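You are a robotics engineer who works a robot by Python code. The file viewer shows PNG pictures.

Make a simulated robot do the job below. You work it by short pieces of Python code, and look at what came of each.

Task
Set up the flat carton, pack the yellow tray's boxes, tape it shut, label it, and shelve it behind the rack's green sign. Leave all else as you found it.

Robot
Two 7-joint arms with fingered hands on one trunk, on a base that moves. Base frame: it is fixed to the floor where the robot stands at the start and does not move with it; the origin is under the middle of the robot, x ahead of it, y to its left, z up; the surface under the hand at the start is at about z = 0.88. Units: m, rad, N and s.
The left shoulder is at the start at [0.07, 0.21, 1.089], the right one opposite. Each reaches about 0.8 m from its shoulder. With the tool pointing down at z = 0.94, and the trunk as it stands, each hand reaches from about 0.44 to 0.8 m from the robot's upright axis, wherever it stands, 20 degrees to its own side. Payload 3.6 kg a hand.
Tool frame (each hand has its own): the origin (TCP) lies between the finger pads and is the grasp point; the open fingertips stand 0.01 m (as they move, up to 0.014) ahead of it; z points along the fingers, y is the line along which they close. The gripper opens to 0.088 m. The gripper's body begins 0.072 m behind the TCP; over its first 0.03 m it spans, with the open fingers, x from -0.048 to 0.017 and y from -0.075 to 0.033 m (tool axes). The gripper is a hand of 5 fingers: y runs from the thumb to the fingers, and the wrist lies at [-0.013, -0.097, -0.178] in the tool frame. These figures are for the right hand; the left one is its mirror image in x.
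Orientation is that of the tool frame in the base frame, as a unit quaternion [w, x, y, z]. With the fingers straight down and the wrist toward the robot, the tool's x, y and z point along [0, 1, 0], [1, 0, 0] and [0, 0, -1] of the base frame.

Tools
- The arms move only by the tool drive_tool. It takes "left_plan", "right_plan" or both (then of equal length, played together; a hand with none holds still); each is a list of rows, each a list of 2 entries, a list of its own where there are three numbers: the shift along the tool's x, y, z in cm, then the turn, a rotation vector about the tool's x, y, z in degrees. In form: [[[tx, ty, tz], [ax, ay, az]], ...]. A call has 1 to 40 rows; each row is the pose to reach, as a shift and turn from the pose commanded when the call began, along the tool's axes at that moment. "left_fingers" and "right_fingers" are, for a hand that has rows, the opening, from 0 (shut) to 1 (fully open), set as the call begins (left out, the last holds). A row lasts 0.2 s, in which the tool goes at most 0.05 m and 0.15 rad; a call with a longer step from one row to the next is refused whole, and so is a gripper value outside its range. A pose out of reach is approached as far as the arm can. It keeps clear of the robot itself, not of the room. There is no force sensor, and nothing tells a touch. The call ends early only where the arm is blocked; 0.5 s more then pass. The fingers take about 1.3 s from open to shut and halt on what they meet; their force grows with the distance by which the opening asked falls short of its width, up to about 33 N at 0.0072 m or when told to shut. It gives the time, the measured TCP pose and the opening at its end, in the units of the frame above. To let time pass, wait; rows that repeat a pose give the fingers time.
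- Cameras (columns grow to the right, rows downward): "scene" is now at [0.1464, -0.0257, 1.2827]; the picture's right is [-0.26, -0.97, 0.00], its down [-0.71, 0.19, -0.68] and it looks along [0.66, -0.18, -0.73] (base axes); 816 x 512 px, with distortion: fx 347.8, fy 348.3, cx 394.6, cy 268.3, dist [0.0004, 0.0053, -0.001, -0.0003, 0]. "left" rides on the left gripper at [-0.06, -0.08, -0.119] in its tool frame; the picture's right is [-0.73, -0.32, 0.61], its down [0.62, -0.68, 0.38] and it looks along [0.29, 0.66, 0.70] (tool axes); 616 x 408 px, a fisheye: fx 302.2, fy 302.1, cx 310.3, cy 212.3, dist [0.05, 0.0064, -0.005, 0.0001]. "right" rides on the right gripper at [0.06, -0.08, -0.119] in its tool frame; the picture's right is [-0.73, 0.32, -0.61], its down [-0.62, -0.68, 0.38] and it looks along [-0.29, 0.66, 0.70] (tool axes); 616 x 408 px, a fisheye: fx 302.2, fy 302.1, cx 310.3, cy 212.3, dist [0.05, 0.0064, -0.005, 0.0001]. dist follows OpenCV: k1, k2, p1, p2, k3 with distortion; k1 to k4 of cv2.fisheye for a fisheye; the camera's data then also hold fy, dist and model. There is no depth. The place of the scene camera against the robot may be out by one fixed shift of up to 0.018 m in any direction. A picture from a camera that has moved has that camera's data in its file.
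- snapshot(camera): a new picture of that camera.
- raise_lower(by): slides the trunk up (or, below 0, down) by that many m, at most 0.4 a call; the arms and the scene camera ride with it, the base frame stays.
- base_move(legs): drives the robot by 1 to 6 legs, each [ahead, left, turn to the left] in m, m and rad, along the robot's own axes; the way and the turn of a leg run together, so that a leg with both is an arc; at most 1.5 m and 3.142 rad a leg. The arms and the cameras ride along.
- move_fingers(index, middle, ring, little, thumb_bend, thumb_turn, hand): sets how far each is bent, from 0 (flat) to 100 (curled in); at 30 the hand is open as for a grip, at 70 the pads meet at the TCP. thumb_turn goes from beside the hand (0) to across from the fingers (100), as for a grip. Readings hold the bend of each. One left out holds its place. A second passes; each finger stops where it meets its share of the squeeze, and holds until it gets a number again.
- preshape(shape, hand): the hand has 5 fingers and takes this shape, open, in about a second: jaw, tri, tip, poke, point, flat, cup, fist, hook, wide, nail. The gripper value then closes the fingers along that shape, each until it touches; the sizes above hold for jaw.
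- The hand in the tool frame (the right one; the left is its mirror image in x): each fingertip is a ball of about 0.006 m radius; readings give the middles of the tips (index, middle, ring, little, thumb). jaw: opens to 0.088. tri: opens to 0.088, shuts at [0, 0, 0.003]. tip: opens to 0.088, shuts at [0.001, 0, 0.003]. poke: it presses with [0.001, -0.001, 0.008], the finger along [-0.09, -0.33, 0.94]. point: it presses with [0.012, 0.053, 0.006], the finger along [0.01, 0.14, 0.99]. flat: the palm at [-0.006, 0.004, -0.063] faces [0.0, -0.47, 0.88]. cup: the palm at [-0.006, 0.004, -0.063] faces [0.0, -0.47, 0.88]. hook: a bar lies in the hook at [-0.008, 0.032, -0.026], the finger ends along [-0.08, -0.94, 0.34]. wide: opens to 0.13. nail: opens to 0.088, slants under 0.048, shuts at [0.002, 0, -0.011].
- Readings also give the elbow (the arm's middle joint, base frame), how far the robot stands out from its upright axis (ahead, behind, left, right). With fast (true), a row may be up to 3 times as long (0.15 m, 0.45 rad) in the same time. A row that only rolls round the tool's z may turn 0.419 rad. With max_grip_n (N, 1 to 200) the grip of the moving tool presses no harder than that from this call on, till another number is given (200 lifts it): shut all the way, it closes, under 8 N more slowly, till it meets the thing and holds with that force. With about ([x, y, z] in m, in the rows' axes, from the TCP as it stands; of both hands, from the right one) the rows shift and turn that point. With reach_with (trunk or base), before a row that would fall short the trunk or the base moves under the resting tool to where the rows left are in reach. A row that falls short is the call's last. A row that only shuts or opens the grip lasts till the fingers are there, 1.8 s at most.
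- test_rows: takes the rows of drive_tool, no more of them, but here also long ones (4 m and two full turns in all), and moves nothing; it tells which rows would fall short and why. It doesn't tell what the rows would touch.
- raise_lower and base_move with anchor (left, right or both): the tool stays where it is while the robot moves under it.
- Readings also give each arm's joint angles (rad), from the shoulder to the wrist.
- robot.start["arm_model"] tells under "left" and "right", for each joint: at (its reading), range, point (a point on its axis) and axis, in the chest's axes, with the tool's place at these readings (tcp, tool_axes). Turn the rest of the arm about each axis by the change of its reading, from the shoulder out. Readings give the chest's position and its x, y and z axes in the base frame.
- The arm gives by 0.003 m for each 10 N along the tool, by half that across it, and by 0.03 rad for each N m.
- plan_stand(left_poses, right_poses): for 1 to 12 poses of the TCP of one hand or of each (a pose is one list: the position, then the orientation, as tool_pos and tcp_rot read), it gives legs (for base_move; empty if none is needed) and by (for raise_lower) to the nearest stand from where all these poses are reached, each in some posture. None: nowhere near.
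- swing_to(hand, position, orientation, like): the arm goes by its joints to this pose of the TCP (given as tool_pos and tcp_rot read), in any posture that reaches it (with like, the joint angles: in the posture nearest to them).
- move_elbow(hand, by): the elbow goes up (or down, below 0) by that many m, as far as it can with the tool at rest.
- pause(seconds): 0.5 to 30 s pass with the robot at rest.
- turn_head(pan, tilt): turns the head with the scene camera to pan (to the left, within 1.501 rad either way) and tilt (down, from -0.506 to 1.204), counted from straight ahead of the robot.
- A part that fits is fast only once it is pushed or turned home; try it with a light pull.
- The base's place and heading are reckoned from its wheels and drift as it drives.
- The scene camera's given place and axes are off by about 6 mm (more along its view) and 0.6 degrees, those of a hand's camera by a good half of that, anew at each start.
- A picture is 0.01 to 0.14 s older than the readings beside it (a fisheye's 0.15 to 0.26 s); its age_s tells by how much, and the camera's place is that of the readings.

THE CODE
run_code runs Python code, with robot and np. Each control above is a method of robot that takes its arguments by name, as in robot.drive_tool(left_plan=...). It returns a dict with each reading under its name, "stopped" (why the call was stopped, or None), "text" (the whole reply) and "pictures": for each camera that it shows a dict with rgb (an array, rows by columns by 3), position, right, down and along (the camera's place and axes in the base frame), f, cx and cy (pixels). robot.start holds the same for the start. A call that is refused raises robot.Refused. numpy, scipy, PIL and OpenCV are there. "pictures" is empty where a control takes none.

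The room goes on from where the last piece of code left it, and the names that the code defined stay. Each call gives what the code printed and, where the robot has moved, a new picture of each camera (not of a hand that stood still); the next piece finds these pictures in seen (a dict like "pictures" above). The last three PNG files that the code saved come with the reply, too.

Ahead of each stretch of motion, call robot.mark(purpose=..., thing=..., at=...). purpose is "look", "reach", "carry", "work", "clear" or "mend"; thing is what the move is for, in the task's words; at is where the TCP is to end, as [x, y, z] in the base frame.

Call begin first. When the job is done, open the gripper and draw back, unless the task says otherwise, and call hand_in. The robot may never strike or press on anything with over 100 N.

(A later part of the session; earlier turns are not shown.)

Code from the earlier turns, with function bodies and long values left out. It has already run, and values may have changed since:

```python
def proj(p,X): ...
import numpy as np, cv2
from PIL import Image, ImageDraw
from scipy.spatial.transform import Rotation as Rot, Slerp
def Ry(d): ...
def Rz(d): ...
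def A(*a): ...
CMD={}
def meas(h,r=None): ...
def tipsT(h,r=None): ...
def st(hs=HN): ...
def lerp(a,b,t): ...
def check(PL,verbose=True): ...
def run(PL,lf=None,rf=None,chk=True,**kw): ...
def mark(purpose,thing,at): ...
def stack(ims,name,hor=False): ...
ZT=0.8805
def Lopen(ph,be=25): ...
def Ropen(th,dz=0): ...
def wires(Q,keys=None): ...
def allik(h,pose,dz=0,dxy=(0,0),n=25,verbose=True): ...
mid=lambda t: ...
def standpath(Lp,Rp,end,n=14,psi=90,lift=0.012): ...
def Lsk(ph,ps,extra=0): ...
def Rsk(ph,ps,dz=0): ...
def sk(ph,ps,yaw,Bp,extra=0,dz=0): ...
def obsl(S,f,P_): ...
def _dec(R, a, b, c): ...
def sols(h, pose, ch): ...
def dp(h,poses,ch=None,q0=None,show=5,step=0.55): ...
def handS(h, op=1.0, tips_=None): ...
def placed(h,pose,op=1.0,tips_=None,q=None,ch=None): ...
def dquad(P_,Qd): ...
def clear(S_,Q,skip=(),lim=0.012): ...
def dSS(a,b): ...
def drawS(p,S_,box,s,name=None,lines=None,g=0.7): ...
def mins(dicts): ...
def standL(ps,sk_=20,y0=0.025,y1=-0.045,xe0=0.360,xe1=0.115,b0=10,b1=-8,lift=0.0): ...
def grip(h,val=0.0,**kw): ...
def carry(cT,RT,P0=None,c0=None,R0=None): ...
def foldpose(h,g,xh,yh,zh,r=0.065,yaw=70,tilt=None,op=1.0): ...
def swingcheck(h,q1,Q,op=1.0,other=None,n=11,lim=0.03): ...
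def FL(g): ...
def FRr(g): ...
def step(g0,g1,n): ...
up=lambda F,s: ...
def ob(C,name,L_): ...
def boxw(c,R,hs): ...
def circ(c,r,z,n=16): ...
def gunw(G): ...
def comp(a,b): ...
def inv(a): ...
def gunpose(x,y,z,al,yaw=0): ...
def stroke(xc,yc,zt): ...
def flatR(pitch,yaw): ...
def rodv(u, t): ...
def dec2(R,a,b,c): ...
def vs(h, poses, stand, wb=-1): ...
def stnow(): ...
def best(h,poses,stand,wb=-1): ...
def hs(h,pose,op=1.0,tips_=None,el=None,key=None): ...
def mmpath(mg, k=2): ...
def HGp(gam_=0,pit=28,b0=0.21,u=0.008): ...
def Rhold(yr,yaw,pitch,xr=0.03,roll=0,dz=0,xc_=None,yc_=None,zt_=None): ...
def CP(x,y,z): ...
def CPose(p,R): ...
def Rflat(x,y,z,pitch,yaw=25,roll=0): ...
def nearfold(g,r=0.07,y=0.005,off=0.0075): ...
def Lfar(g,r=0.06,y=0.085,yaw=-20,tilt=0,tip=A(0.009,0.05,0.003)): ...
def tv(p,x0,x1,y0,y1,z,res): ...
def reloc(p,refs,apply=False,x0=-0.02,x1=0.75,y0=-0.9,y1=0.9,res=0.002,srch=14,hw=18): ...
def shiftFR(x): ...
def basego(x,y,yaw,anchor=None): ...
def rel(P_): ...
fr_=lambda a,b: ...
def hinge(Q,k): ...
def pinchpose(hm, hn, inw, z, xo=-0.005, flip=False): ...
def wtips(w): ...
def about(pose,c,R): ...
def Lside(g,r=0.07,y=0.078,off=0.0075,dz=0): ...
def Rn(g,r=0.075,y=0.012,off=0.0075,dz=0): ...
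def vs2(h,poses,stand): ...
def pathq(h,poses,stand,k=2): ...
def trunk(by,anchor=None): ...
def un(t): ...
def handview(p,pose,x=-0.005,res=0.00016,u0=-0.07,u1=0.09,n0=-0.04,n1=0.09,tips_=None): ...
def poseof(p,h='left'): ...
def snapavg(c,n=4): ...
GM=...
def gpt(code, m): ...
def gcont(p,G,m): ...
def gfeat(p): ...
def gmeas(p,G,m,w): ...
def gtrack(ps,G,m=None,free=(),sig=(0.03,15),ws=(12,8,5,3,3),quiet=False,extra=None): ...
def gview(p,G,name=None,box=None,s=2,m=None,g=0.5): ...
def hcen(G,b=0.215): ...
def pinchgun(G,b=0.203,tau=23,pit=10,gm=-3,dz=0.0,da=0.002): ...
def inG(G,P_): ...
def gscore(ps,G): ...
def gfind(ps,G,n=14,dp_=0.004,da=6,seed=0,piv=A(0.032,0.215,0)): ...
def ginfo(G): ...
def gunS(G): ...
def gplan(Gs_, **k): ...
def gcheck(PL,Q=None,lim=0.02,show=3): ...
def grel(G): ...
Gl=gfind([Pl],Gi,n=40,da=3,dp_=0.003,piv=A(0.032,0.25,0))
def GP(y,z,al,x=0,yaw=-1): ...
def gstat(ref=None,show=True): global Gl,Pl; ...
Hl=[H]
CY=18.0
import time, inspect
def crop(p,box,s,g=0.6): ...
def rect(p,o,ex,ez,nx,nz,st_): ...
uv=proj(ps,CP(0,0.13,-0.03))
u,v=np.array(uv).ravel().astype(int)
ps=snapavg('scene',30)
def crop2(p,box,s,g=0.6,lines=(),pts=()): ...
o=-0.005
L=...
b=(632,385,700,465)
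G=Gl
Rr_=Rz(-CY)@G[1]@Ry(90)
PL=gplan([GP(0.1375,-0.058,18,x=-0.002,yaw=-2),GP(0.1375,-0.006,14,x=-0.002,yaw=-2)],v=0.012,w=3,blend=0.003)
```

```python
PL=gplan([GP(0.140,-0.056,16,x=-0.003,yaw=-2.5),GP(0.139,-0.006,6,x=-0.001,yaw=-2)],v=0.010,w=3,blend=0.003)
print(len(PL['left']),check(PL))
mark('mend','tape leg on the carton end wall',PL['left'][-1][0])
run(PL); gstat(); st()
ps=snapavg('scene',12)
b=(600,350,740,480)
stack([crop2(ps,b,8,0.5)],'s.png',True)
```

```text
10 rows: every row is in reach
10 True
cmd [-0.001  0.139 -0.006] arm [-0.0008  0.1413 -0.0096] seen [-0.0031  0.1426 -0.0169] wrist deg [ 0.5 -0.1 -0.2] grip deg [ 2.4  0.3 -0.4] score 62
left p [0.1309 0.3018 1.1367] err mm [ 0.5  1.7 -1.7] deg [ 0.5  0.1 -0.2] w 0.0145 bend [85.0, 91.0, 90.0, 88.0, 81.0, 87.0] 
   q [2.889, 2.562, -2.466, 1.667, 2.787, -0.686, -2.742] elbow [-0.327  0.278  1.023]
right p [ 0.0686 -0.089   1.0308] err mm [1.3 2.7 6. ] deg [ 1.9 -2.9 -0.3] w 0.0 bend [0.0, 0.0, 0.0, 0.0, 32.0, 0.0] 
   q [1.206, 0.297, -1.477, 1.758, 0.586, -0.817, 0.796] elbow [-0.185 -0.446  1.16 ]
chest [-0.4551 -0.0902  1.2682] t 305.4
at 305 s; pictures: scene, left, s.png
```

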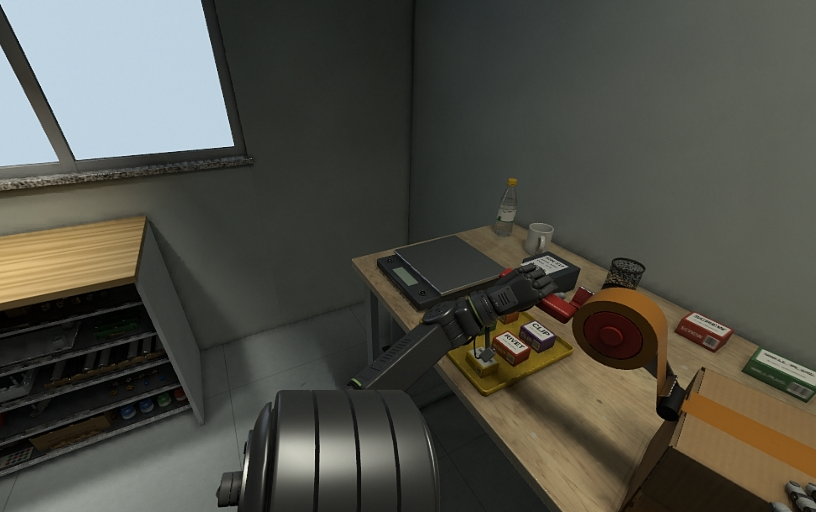

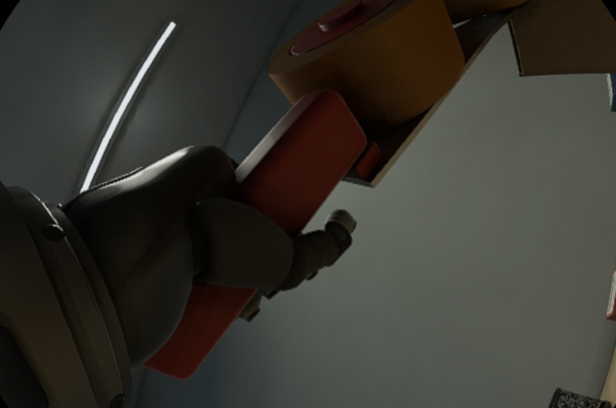

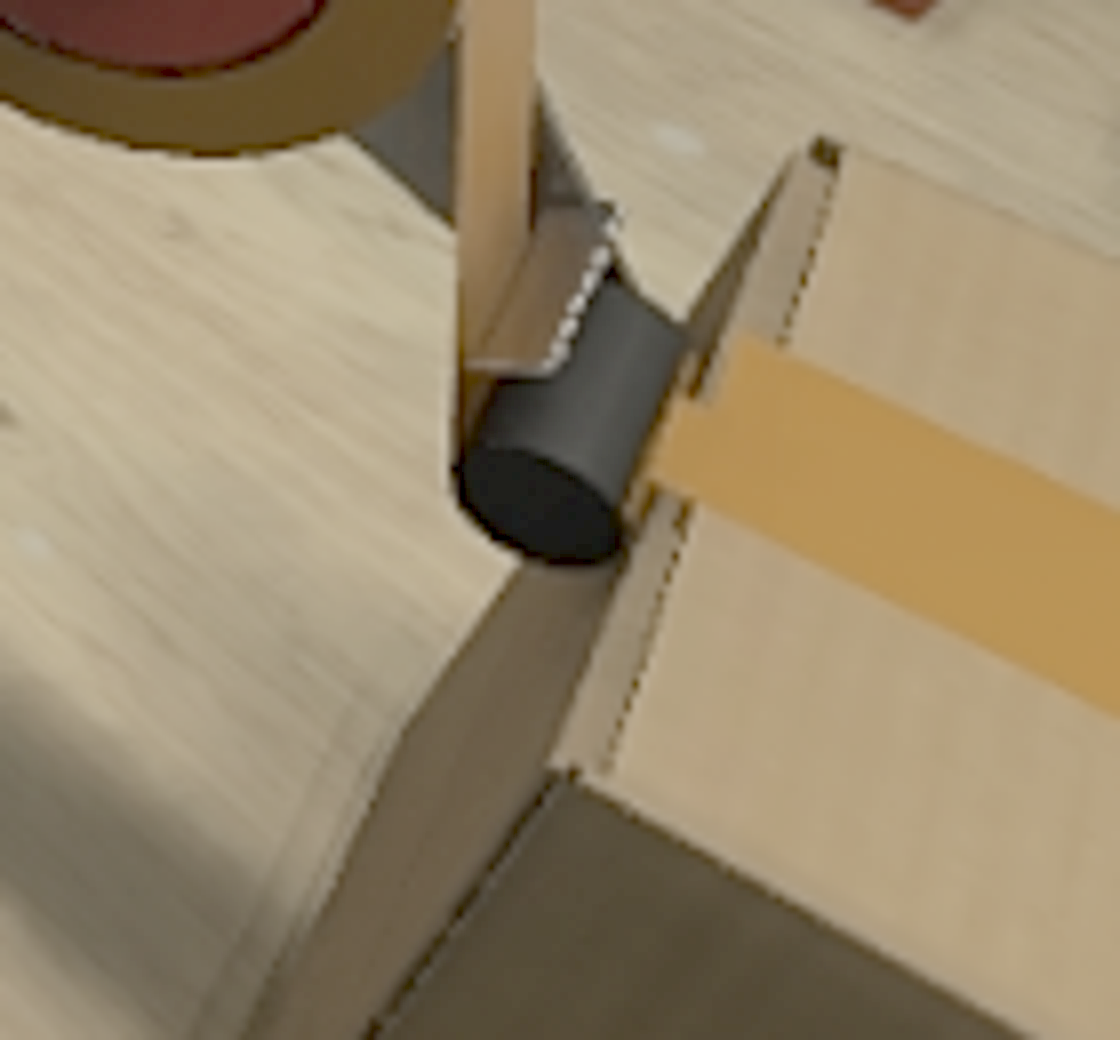

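```python
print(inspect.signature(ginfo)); 
try: print(ginfo(Gl))
except Exception as e: print(e)
print(np.round(Hl[0][0],4),np.round(Hl[0][1],3))
T_=tipsT('left'); print(np.round((np.array(T_)-Gl[0])@Gl[1],4))
print(robot.start['arm_model']['left']['range'])
pl=snapavg('left',4)
stack([crop(pl,(100,0,616,408),2,0.5)],'l.png')
stack([crop(ps,(430,240,700,440),5,0.5)],'s.png')
```

```text
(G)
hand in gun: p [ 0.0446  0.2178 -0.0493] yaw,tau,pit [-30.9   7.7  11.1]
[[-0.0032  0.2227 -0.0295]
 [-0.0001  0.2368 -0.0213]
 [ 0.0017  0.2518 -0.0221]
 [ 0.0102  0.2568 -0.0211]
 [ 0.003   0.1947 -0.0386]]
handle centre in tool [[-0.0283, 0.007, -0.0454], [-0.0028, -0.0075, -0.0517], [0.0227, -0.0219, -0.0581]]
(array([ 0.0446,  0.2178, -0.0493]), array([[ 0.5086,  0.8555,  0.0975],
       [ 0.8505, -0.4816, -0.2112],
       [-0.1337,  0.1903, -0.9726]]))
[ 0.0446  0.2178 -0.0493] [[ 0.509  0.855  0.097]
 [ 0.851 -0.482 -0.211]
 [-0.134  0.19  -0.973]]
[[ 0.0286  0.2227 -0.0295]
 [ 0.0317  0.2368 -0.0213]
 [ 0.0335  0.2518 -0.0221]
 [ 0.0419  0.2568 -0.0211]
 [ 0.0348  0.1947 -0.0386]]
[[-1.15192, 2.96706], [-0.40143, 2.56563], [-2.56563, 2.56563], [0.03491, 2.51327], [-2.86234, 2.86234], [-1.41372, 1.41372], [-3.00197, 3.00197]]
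at 305 s; pictures: l.png, s.png
```

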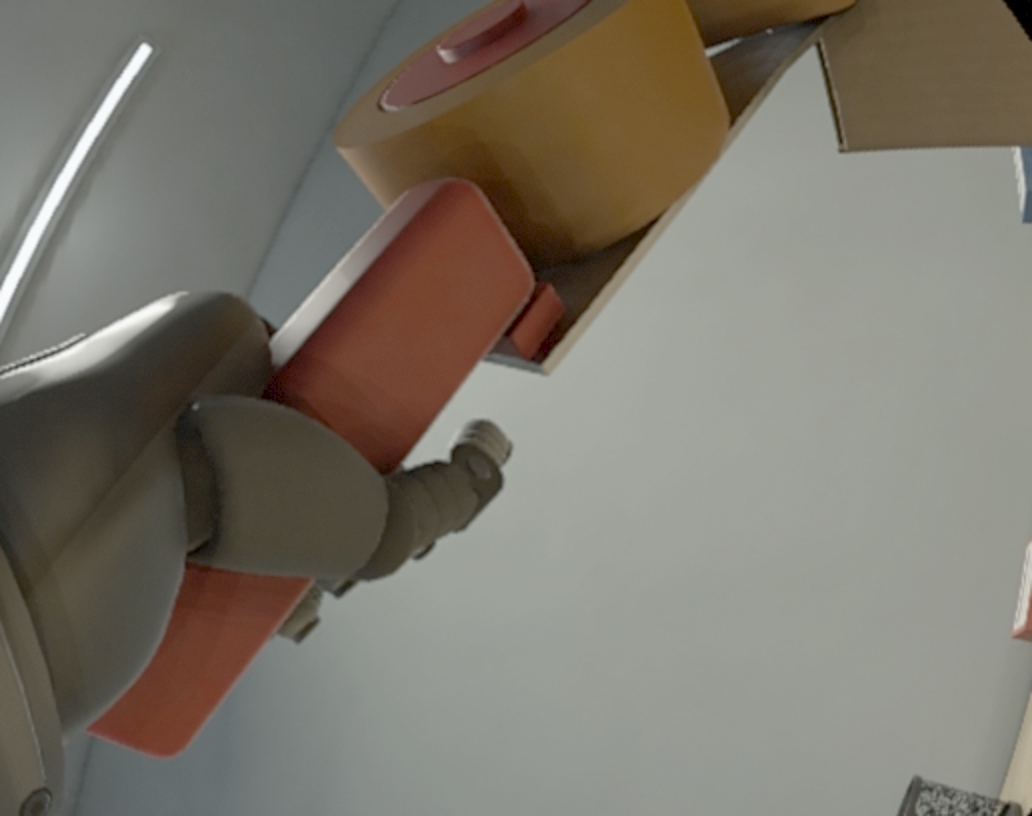

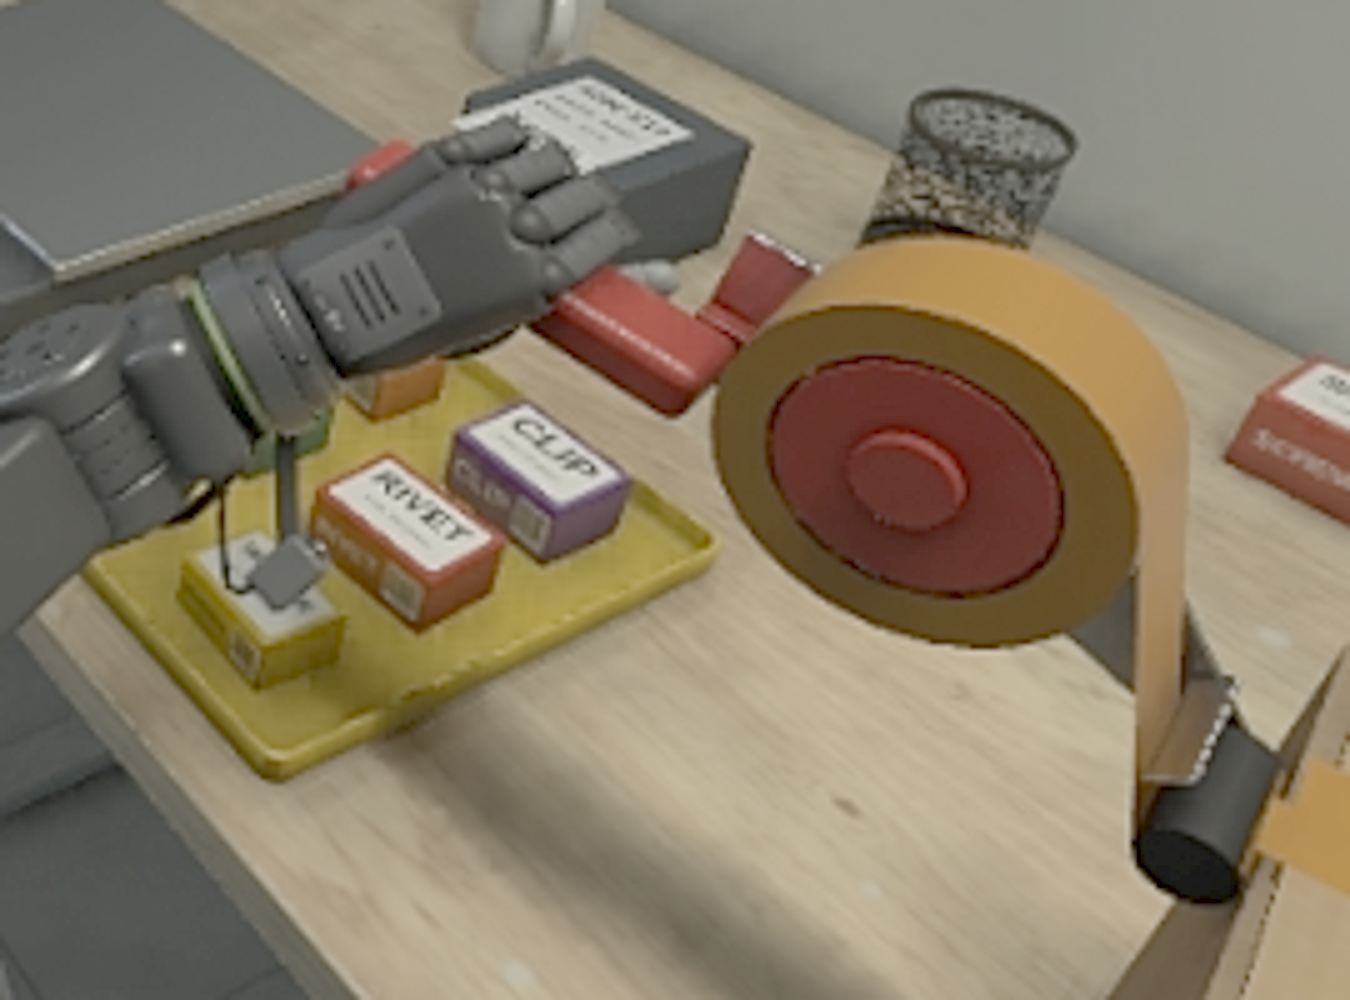

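```python
Hn_=comp(inv(Gl),meas('left')); H=Hn_
print(rel(comp(CMD['left'],inv(H))[0]))
PL=gplan([GP(0.138,-0.001,12,x=-0.001,yaw=-2),GP(0.138,-0.052,14,x=-0.001,yaw=-2)],v=0.008,w=3,blend=0.001)
print(len(PL['left']),check(PL))
```

```text
[-0.0033  0.1402 -0.0133]
10 rows: every row is in reach
10 True
at 305 s; pictures: scene
```

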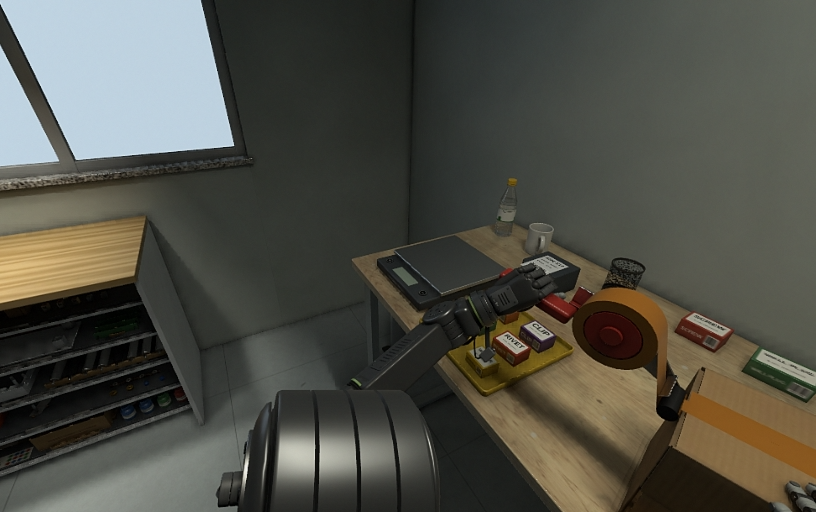

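```python
mark('work','tape leg on the carton end wall',PL['left'][-1][0])
run(PL); gstat(); st()
ps=snapavg('scene',12)
b=(600,350,740,480)
stack([crop2(ps,b,8,0.5)],'s.png',True)
```

```text
cmd [-0.001  0.138 -0.052] arm [-0.0017  0.1405 -0.0526] seen [-0.0029  0.1414 -0.0594] wrist deg [-0.   0.  -0.3] grip deg [ 1.7  0.  -0.5] score 58
left p [0.133  0.2927 1.1193] err mm [-0.5  2.3 -0.7] deg [-0.  -0.  -0.3] w 0.0145 bend [85.0, 91.0, 90.0, 88.0, 81.0, 87.0] 
   q [2.876, 2.555, -2.499, 1.653, 2.756, -0.698, -2.803] elbow [-0.326  0.28   1.024]
right p [ 0.0686 -0.089   1.0309] err mm [1.3 2.7 6.1] deg [ 1.9 -2.9 -0.3] w 0.0809 bend [0.0, 0.0, 0.0, 0.0, 32.0, 0.0] 
   q [1.206, 0.297, -1.477, 1.758, 0.585, -0.815, 0.796] elbow [-0.184 -0.447  1.164]
chest [-0.4551 -0.0899  1.2686] t 308.0
at 308 s; pictures: scene, right, left, s.png
```

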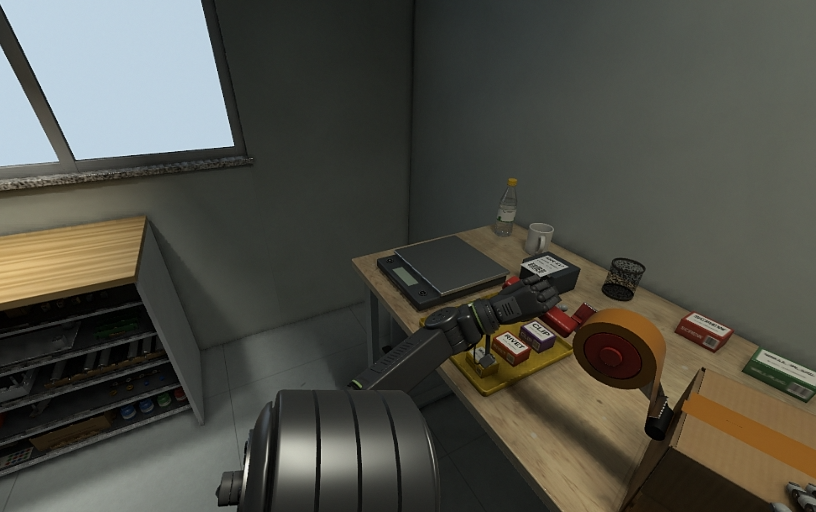

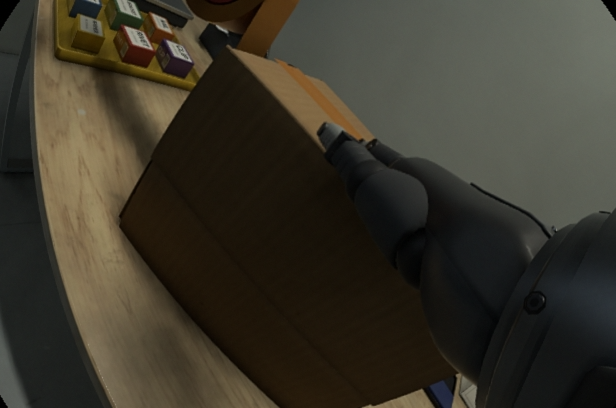

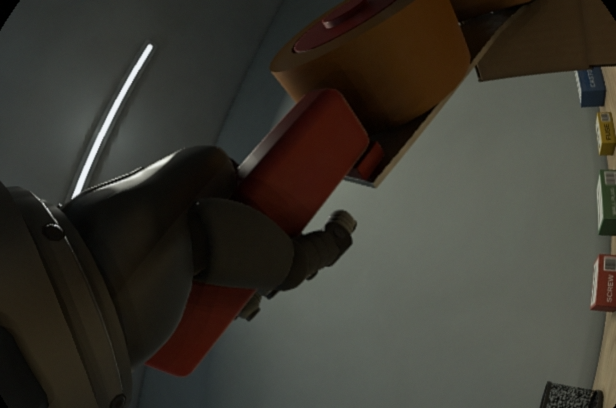

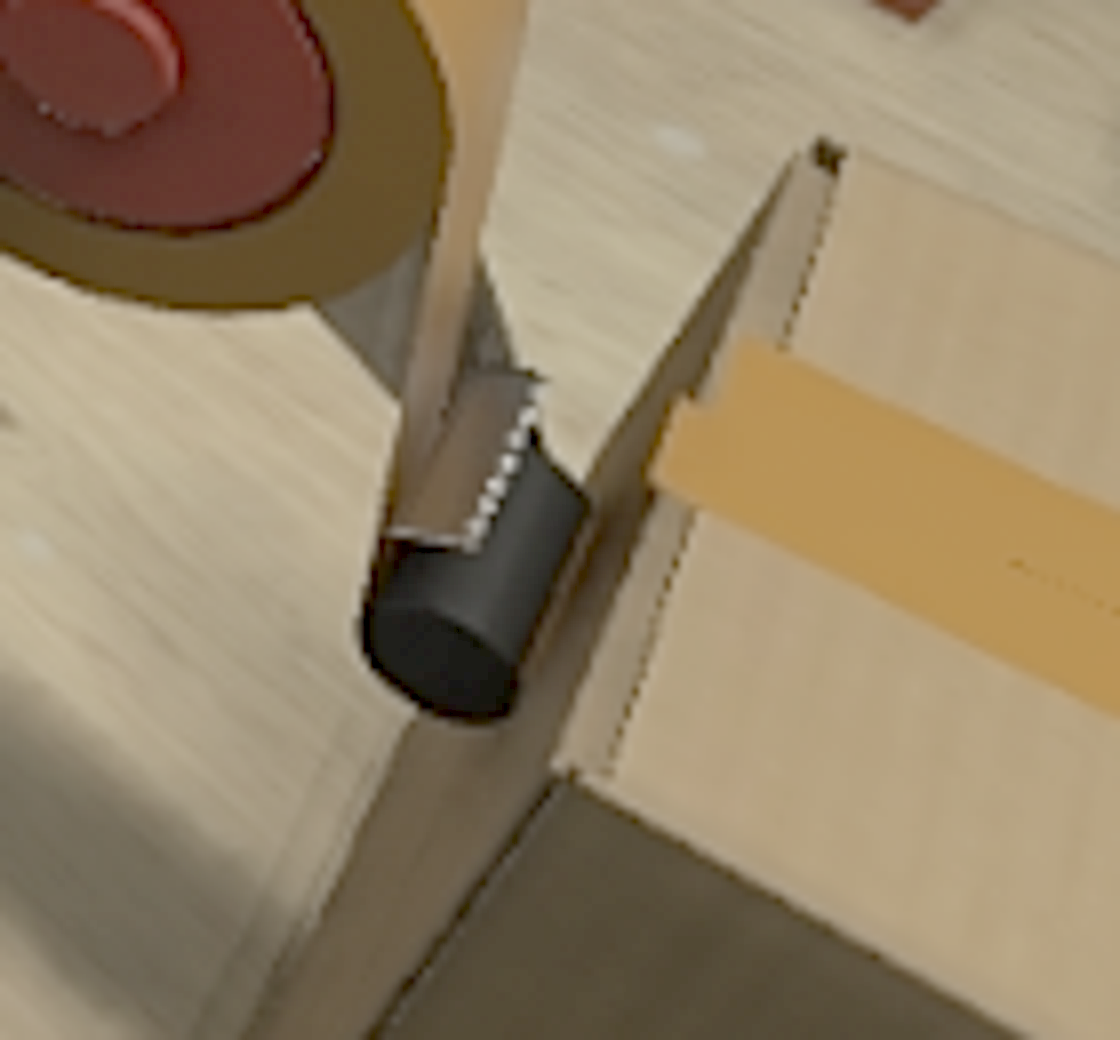

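```python
H=comp(inv(Gl),meas('left'))
for al in (12,6,0,-5):
    PL=gplan([GP(0.141,-0.006,al,x=-0.001,yaw=-2),GP(0.131,-0.008,al,x=-0.001,yaw=-2),GP(0.131,-0.04,al,x=-0.001,yaw=-2)],v=0.008,w=3,blend=0.001)
    P_=PL['left'][-1]
    print(al,len(PL['left']),check(PL),'cam z',(P_[0]+P_[1]@A(-0.06,-0.08,-0.119)).round(3),'wrist',rel(P_[0]+P_[1]@A(0.013,-0.097,-0.178)))
```

```text
14 rows: every row is in reach
12 14 True cam z [0.02  0.289 1.019] wrist [-0.0954  0.45   -0.0254]
14 rows: left hand would fall short: row 7, 8, 9, 10, 11, 12, 13, 14 (row 7: joint 2, 5 at its end (1 is at the shoulder); short by 0.004 m and 0.035 rad; another posture of the arm reaches the last pose; with reach_with the robot looks for a place from which the rows are in reach)
6 14 False cam z [0.021 0.286 0.995] wrist [-0.0954  0.4498 -0.0584]
14 rows: left hand would fall short: row 4, 5, 6, 7, 8, 9, 10, 11, 12, 13, 14 (row 4: joint 2, 5 at its end (1 is at the shoulder); short by 0.003 m and 0.052 rad; another posture of the arm reaches the last pose; with reach_with the robot looks for a place from which the rows are in reach)
0 14 False cam z [0.023 0.281 0.97 ] wrist [-0.0955  0.4462 -0.0913]
14 rows: left hand would fall short: row 3, 4, 5, 6, 7, 8, 9, 10, 11, 12, 13, 14 (row 3: joint 2, 5 at its end (1 is at the shoulder); short by 0.005 m and 0.052 rad; another posture of the arm reaches the last pose; with reach_with the robot looks for a place from which the rows are in reach)
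-5 14 False cam z [0.024 0.275 0.951] wrist [-0.0957  0.4405 -0.1183]
at 308 s; pictures: scene
```

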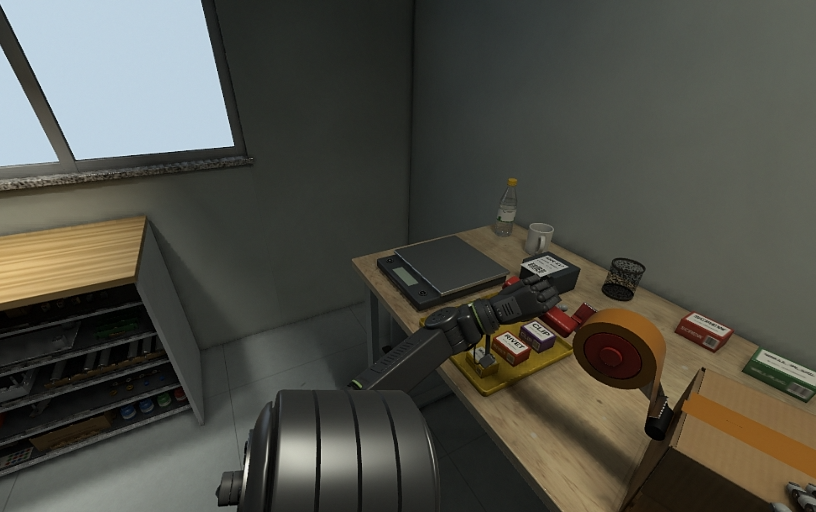

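```python
PL=gplan([GP(0.140,-0.030,14,x=-0.001,yaw=-2),GP(0.132,-0.004,12,x=-0.001,yaw=-2),GP(0.130,-0.040,13,x=-0.001,yaw=-2)],v=0.009,w=3,blend=0.001)
n=len(PL['left']); R2b=Rflat(-0.046,0.01,-0.016,12,18)
PL['right']=[lerp(CMD['right'],R2b,min(1,(i+1)/3)) for i in range(n)]
print(n,check(PL))
mark('mend','tape leg on the carton end wall',PL['left'][-1][0])
run(PL); gstat(); st()
ps=snapavg('scene',12)
b=(600,350,740,480)
stack([crop2(ps,b,8,0.5)],'s.png',True)
```

```text
12 rows: every row is in reach
12 True
cmd [-0.001  0.13  -0.04 ] arm [ 0.0002  0.1328 -0.0404] seen [-0.0062  0.1433 -0.0618] wrist deg [-0.1 -0.1  0. ] grip deg [ 6.   1.1 -1.1] score 51
left p [0.134  0.2898 1.1289] err mm [-0.   3.1 -0.6] deg [-0.  -0.1  0. ] w 0.0156 bend [86.0, 91.0, 89.0, 87.0, 81.0, 87.0] 
   q [2.88, 2.564, -2.512, 1.679, 2.815, -0.656, -2.838] elbow [-0.328  0.277  1.023]
right p [ 0.0684 -0.0884  1.031 ] err mm [ 1.1  3.3 10.2] deg [ 2.5 -3.5 -0.1] w 0.0809 bend [1.0, 0.0, 0.0, 0.0, 32.0, 0.0] 
   q [1.192, 0.295, -1.475, 1.754, 0.559, -0.805, 0.803] elbow [-0.187 -0.446  1.16 ]
chest [-0.4553 -0.0909  1.2686] t 311.1
at 311 s; pictures: scene, left, s.png
```

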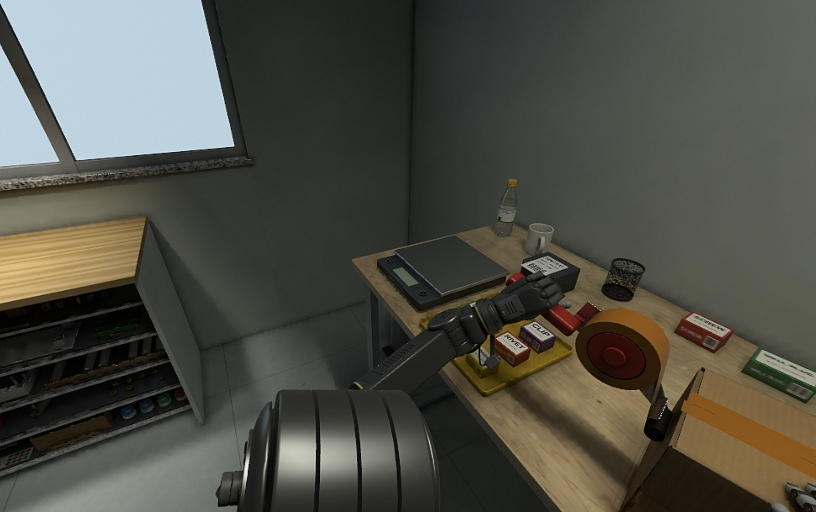

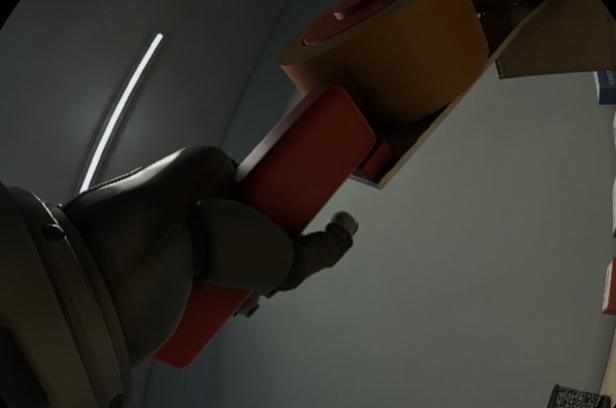

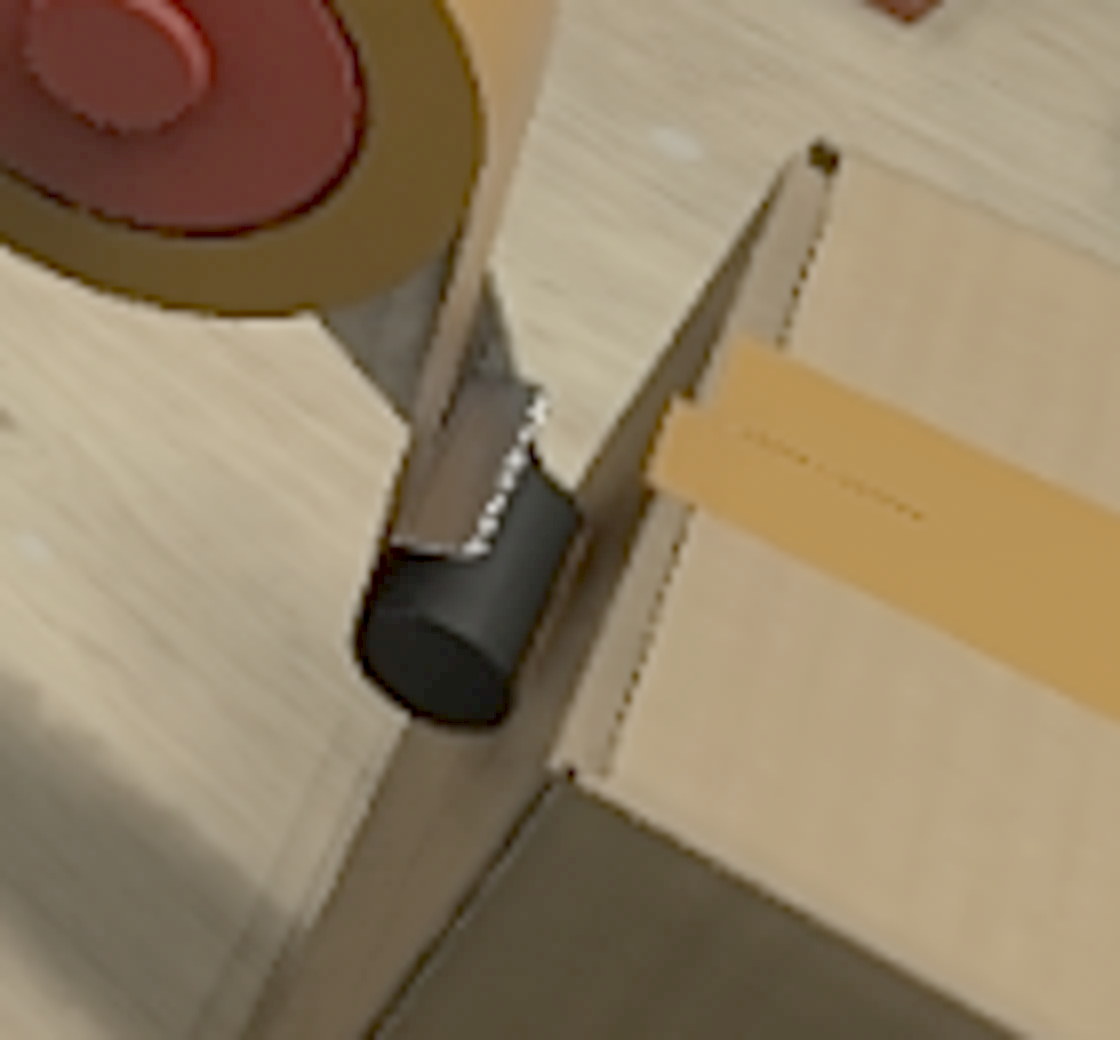

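```python
cands=[]
for k,v in list(globals().items()):
    if isinstance(v,dict) and 'rgb' in v and 'position' in v: cands.append((k,v))
    elif isinstance(v,dict):
        for kk,vv in v.items():
            if isinstance(vv,dict) and 'rgb' in vv: cands.append((k+'/'+str(kk),vv))
    elif isinstance(v,list) and v and isinstance(v[0],dict):
        for i,vv in enumerate(v):
            if isinstance(vv,dict) and 'rgb' in vv: cands.append((k+'/%d'%i,vv))
            elif isinstance(vv,dict):
                for kk,v3 in vv.items():
                    if isinstance(v3,dict) and 'rgb' in v3: cands.append((k+'/%d/%s'%(i,kk),v3))
print(len(cands))
cardc=A(0.60,-0.62,ZT+0.12)
out=[]
for k,p in cands:
    try:
        uv=proj(p,np.array([cardc,cardc+A(0,0,0.01)])); h_,w_=p['rgb'].shape[:2]
        if 20<uv[0,0]<w_-20 and 20<uv[0,1]<h_-20 and (cardc-p['position'])@p['along']>0: out.append((round(float(np.linalg.norm(uv[1]-uv[0])),1),k,np.round(uv[0]),w_))
    except Exception as e: pass
out.sort(key=lambda t:-t[0]); print(out[:25])
import os; print(sorted(os.listdir('.')))
```

```text
85
[(6.8, 'P/right', array([499., 351.]), 616), (6.5, 'P/scene', array([656., 131.]), 816), (5.5, 'V1/scene', array([675., 358.]), 816), (4.7, 'S1', array([189.,  87.]), 616), (4.6, 'G2/scene', array([661., 187.]), 816), (4.6, 'G3/scene', array([662., 187.]), 816), (4.6, 'S80', array([662., 187.]), 816), (4.3, 'C8/left', array([236.,  99.]), 616), (4.2, 'C1/scene', array([627., 135.]), 816), (4.2, 'CO/s1', array([627., 135.]), 816), (4.2, 'C2/scene', array([627., 134.]), 816), (4.2, 'C3/scene', array([627., 135.]), 816), (4.2, 'Cp/scene', array([626., 135.]), 816), (4.2, 'C4/scene', array([627., 135.]), 816), (4.2, 'Sob', array([626., 135.]), 816), (4.2, 'S0', array([626., 135.]), 816), (4.2, 'p_',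 array([627., 135.]), 816), (4.2, 'C5/right', array([527., 380.]), 616), (4.1, 'CO/s0', array([470.,  32.]), 816), (3.9, 'C/left', array([345., 186.]), 616), (3.9, 'C5/left', array([146., 156.]), 616), (3.6, 'C1/right', array([419., 205.]), 616), (3.6, 'CO/r1', array([419., 205.]), 616), (3.6, 'C6/left', array([147., 116.]), 616), (3.6, 'C6/right', array([503., 354.]), 616)]
['.link', '.mark', '.new', '.shown', 'a.png', 'b.png', 'c.png', 'cart.py', 'coll.py', 'gun.py', 'kin.py', 'l.png', 'now.json', 'pics', 'printed.txt', 'r.png', 'reloc.py', 's.png', 'srs.py', 'tools.py', 'vs.py']
at 311 s; pictures: none, as the robot has not moved
```

```python
D=dict(cands)
stack([crop(D['P/scene'],(540,0,816,230),5,0.8)],'s.png')
stack([crop(D['V1/scene'],(560,240,816,460),5,0.8)],'l.png')
stack([crop(D['P/right'],(380,230,616,408),5,0.8)],'r.png')
```

```text
at 311 s; pictures: s.png, l.png, r.png
```

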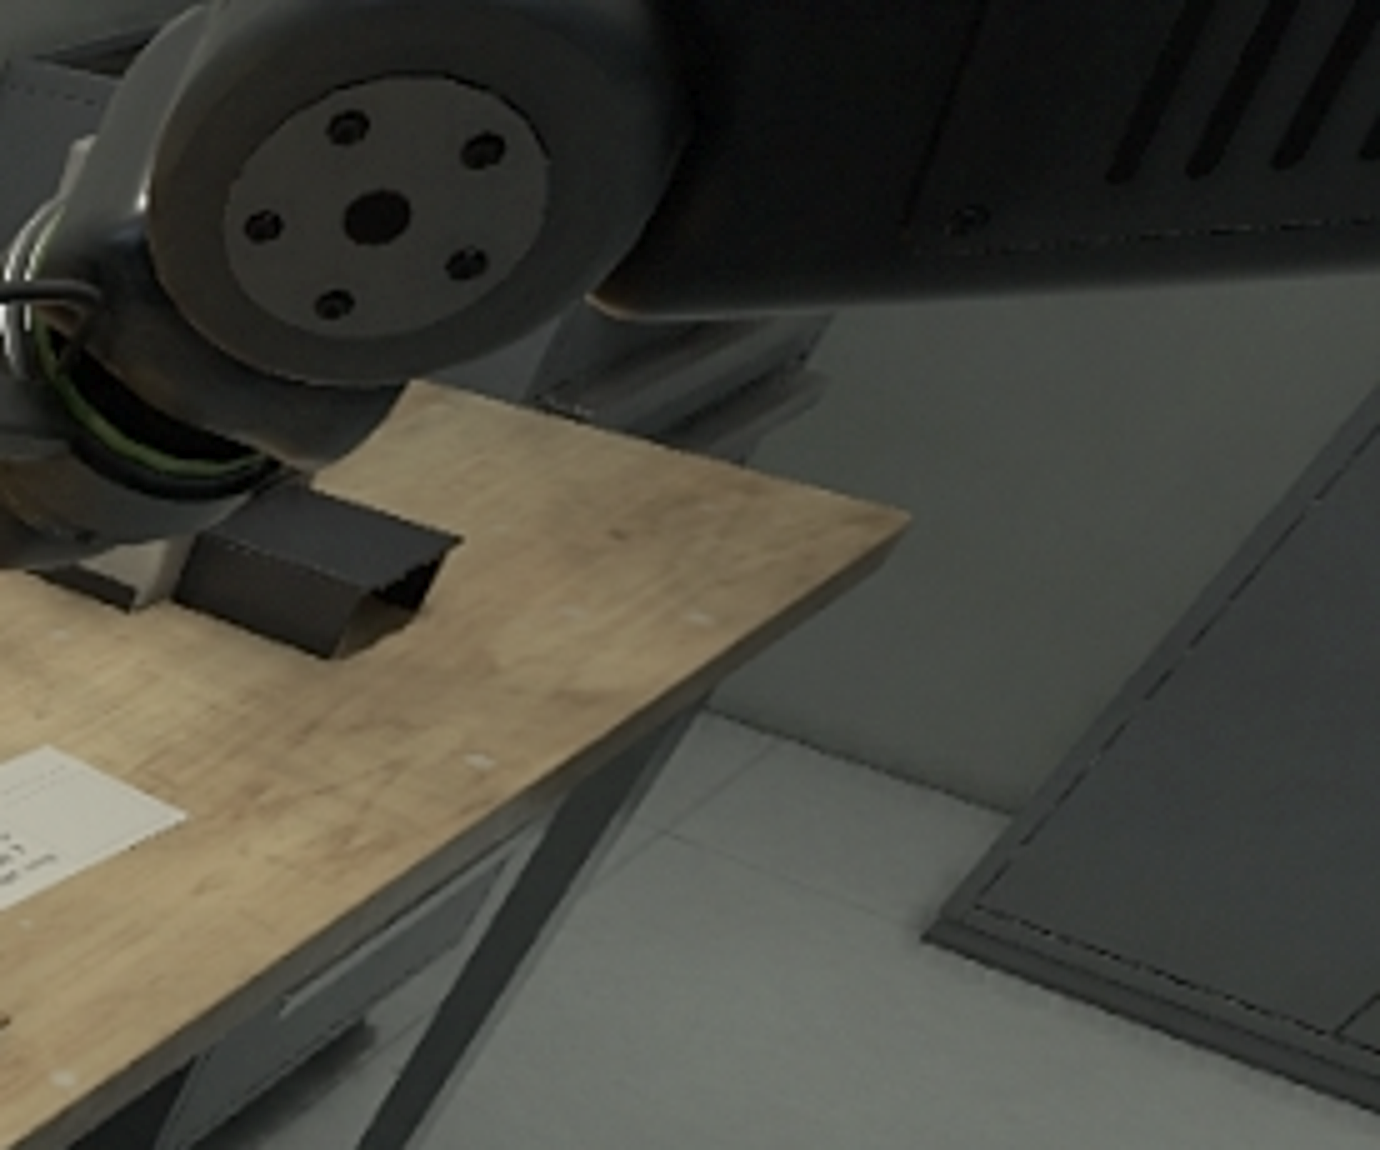

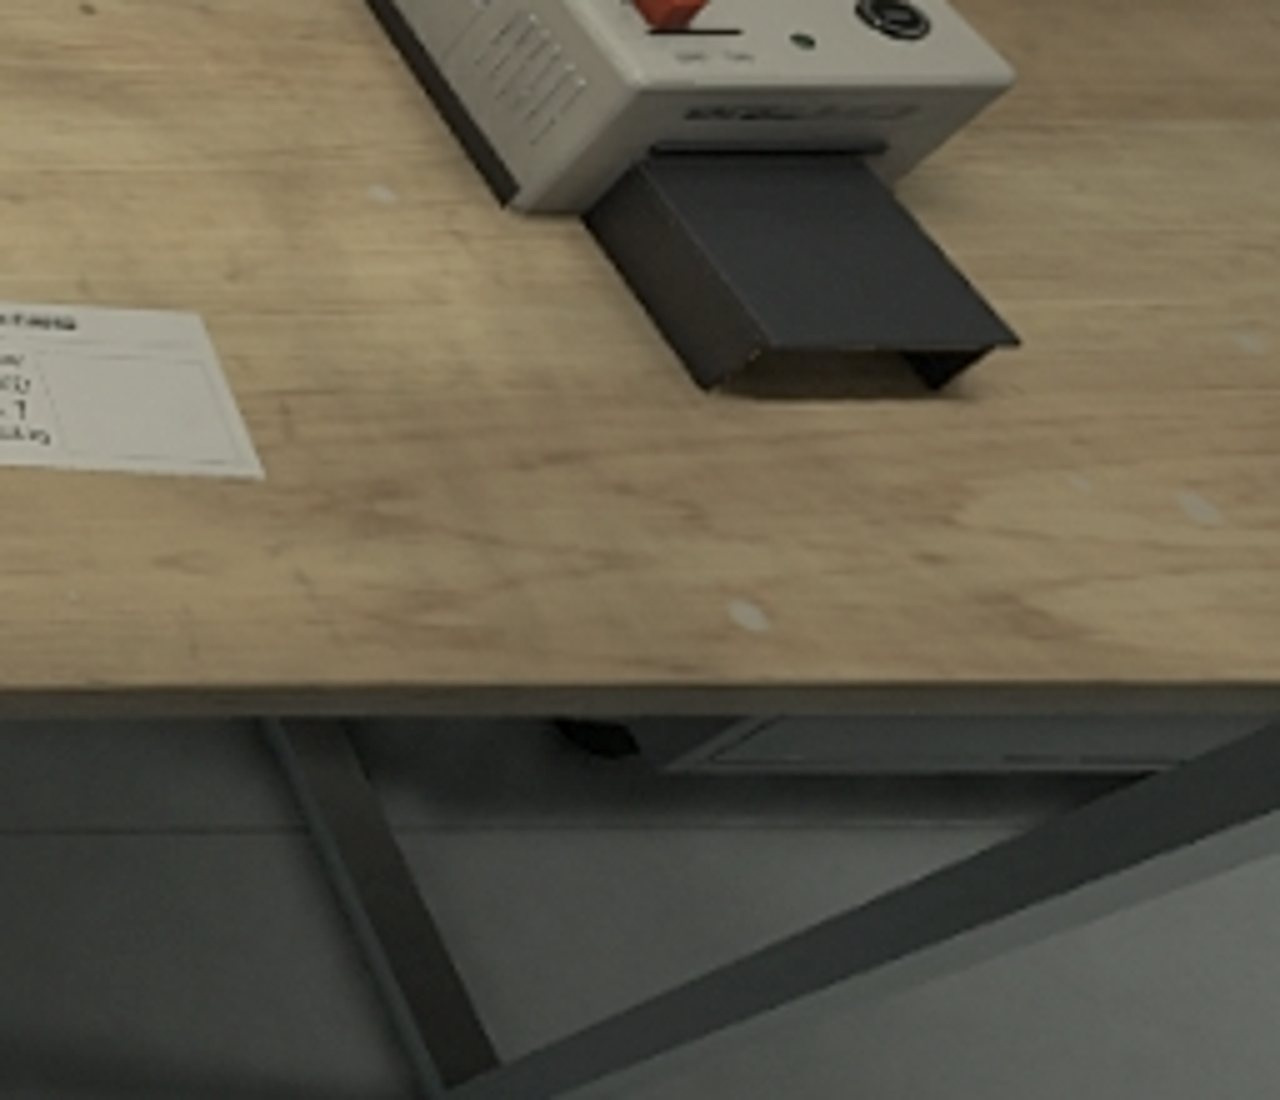

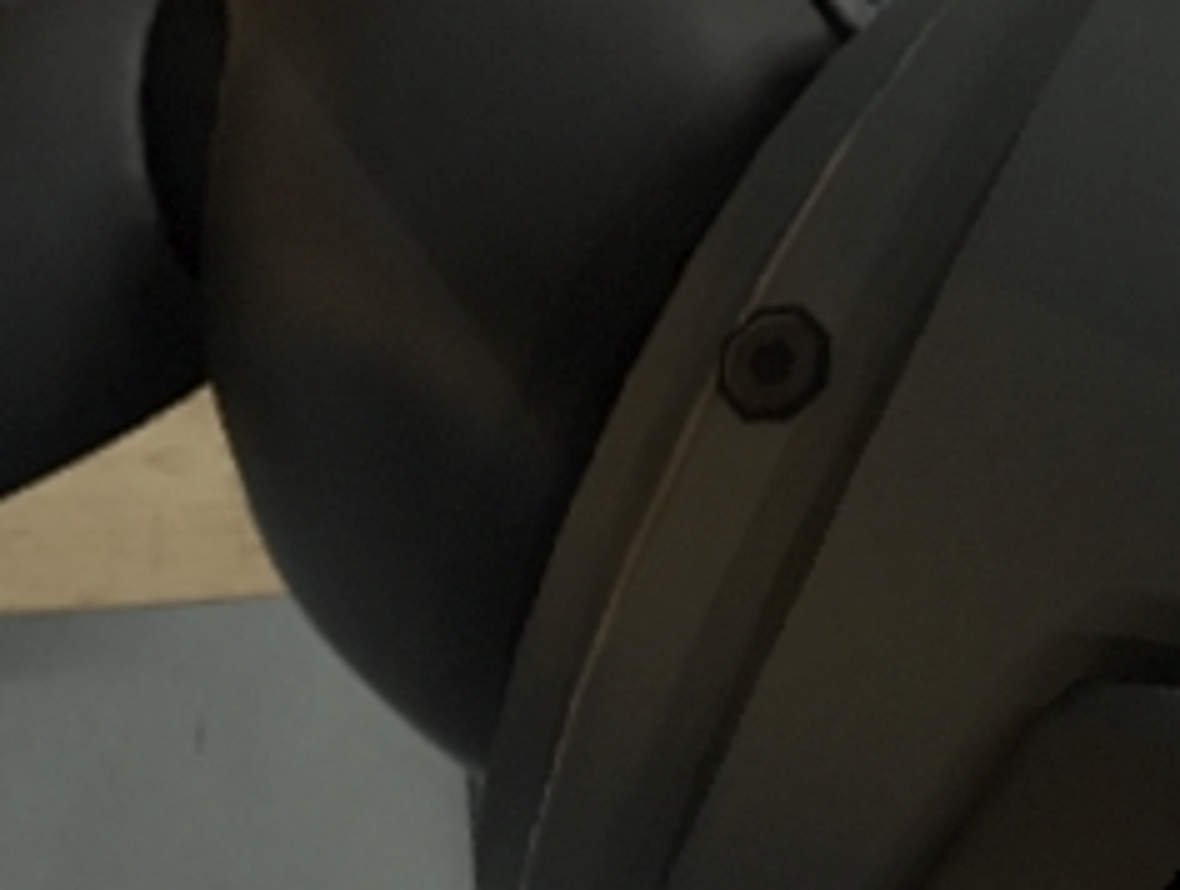

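```python
stack([crop(D['S80'],(570,90,800,260),7,0.8)],'s.png')
av=np.mean([D[k]['rgb'] for k in ['C2/scene','C3/scene','C4/scene']],0).astype(np.uint8)
stack([crop(D['C1/scene'],(540,40,760,200),7,0.8)],'l.png')
print(os.listdir('pics')[:20], len(os.listdir('pics')))
```

```text
['147_right.json', '645_scene.json', '001_scene.png', '371_right.json', '576_scene.json', '221_right.png', '308_scene.json', '273_left.json', '021_right.json', '558_scene.png', '014_left.png', '609_left.json', '482_scene.json', '336_scene.png', '371_left.png', '351_scene.json', '577_scene.json', '403_right.json', '139_right.png', '479_scene.png'] 1166
at 311 s; pictures: s.png, l.png
```

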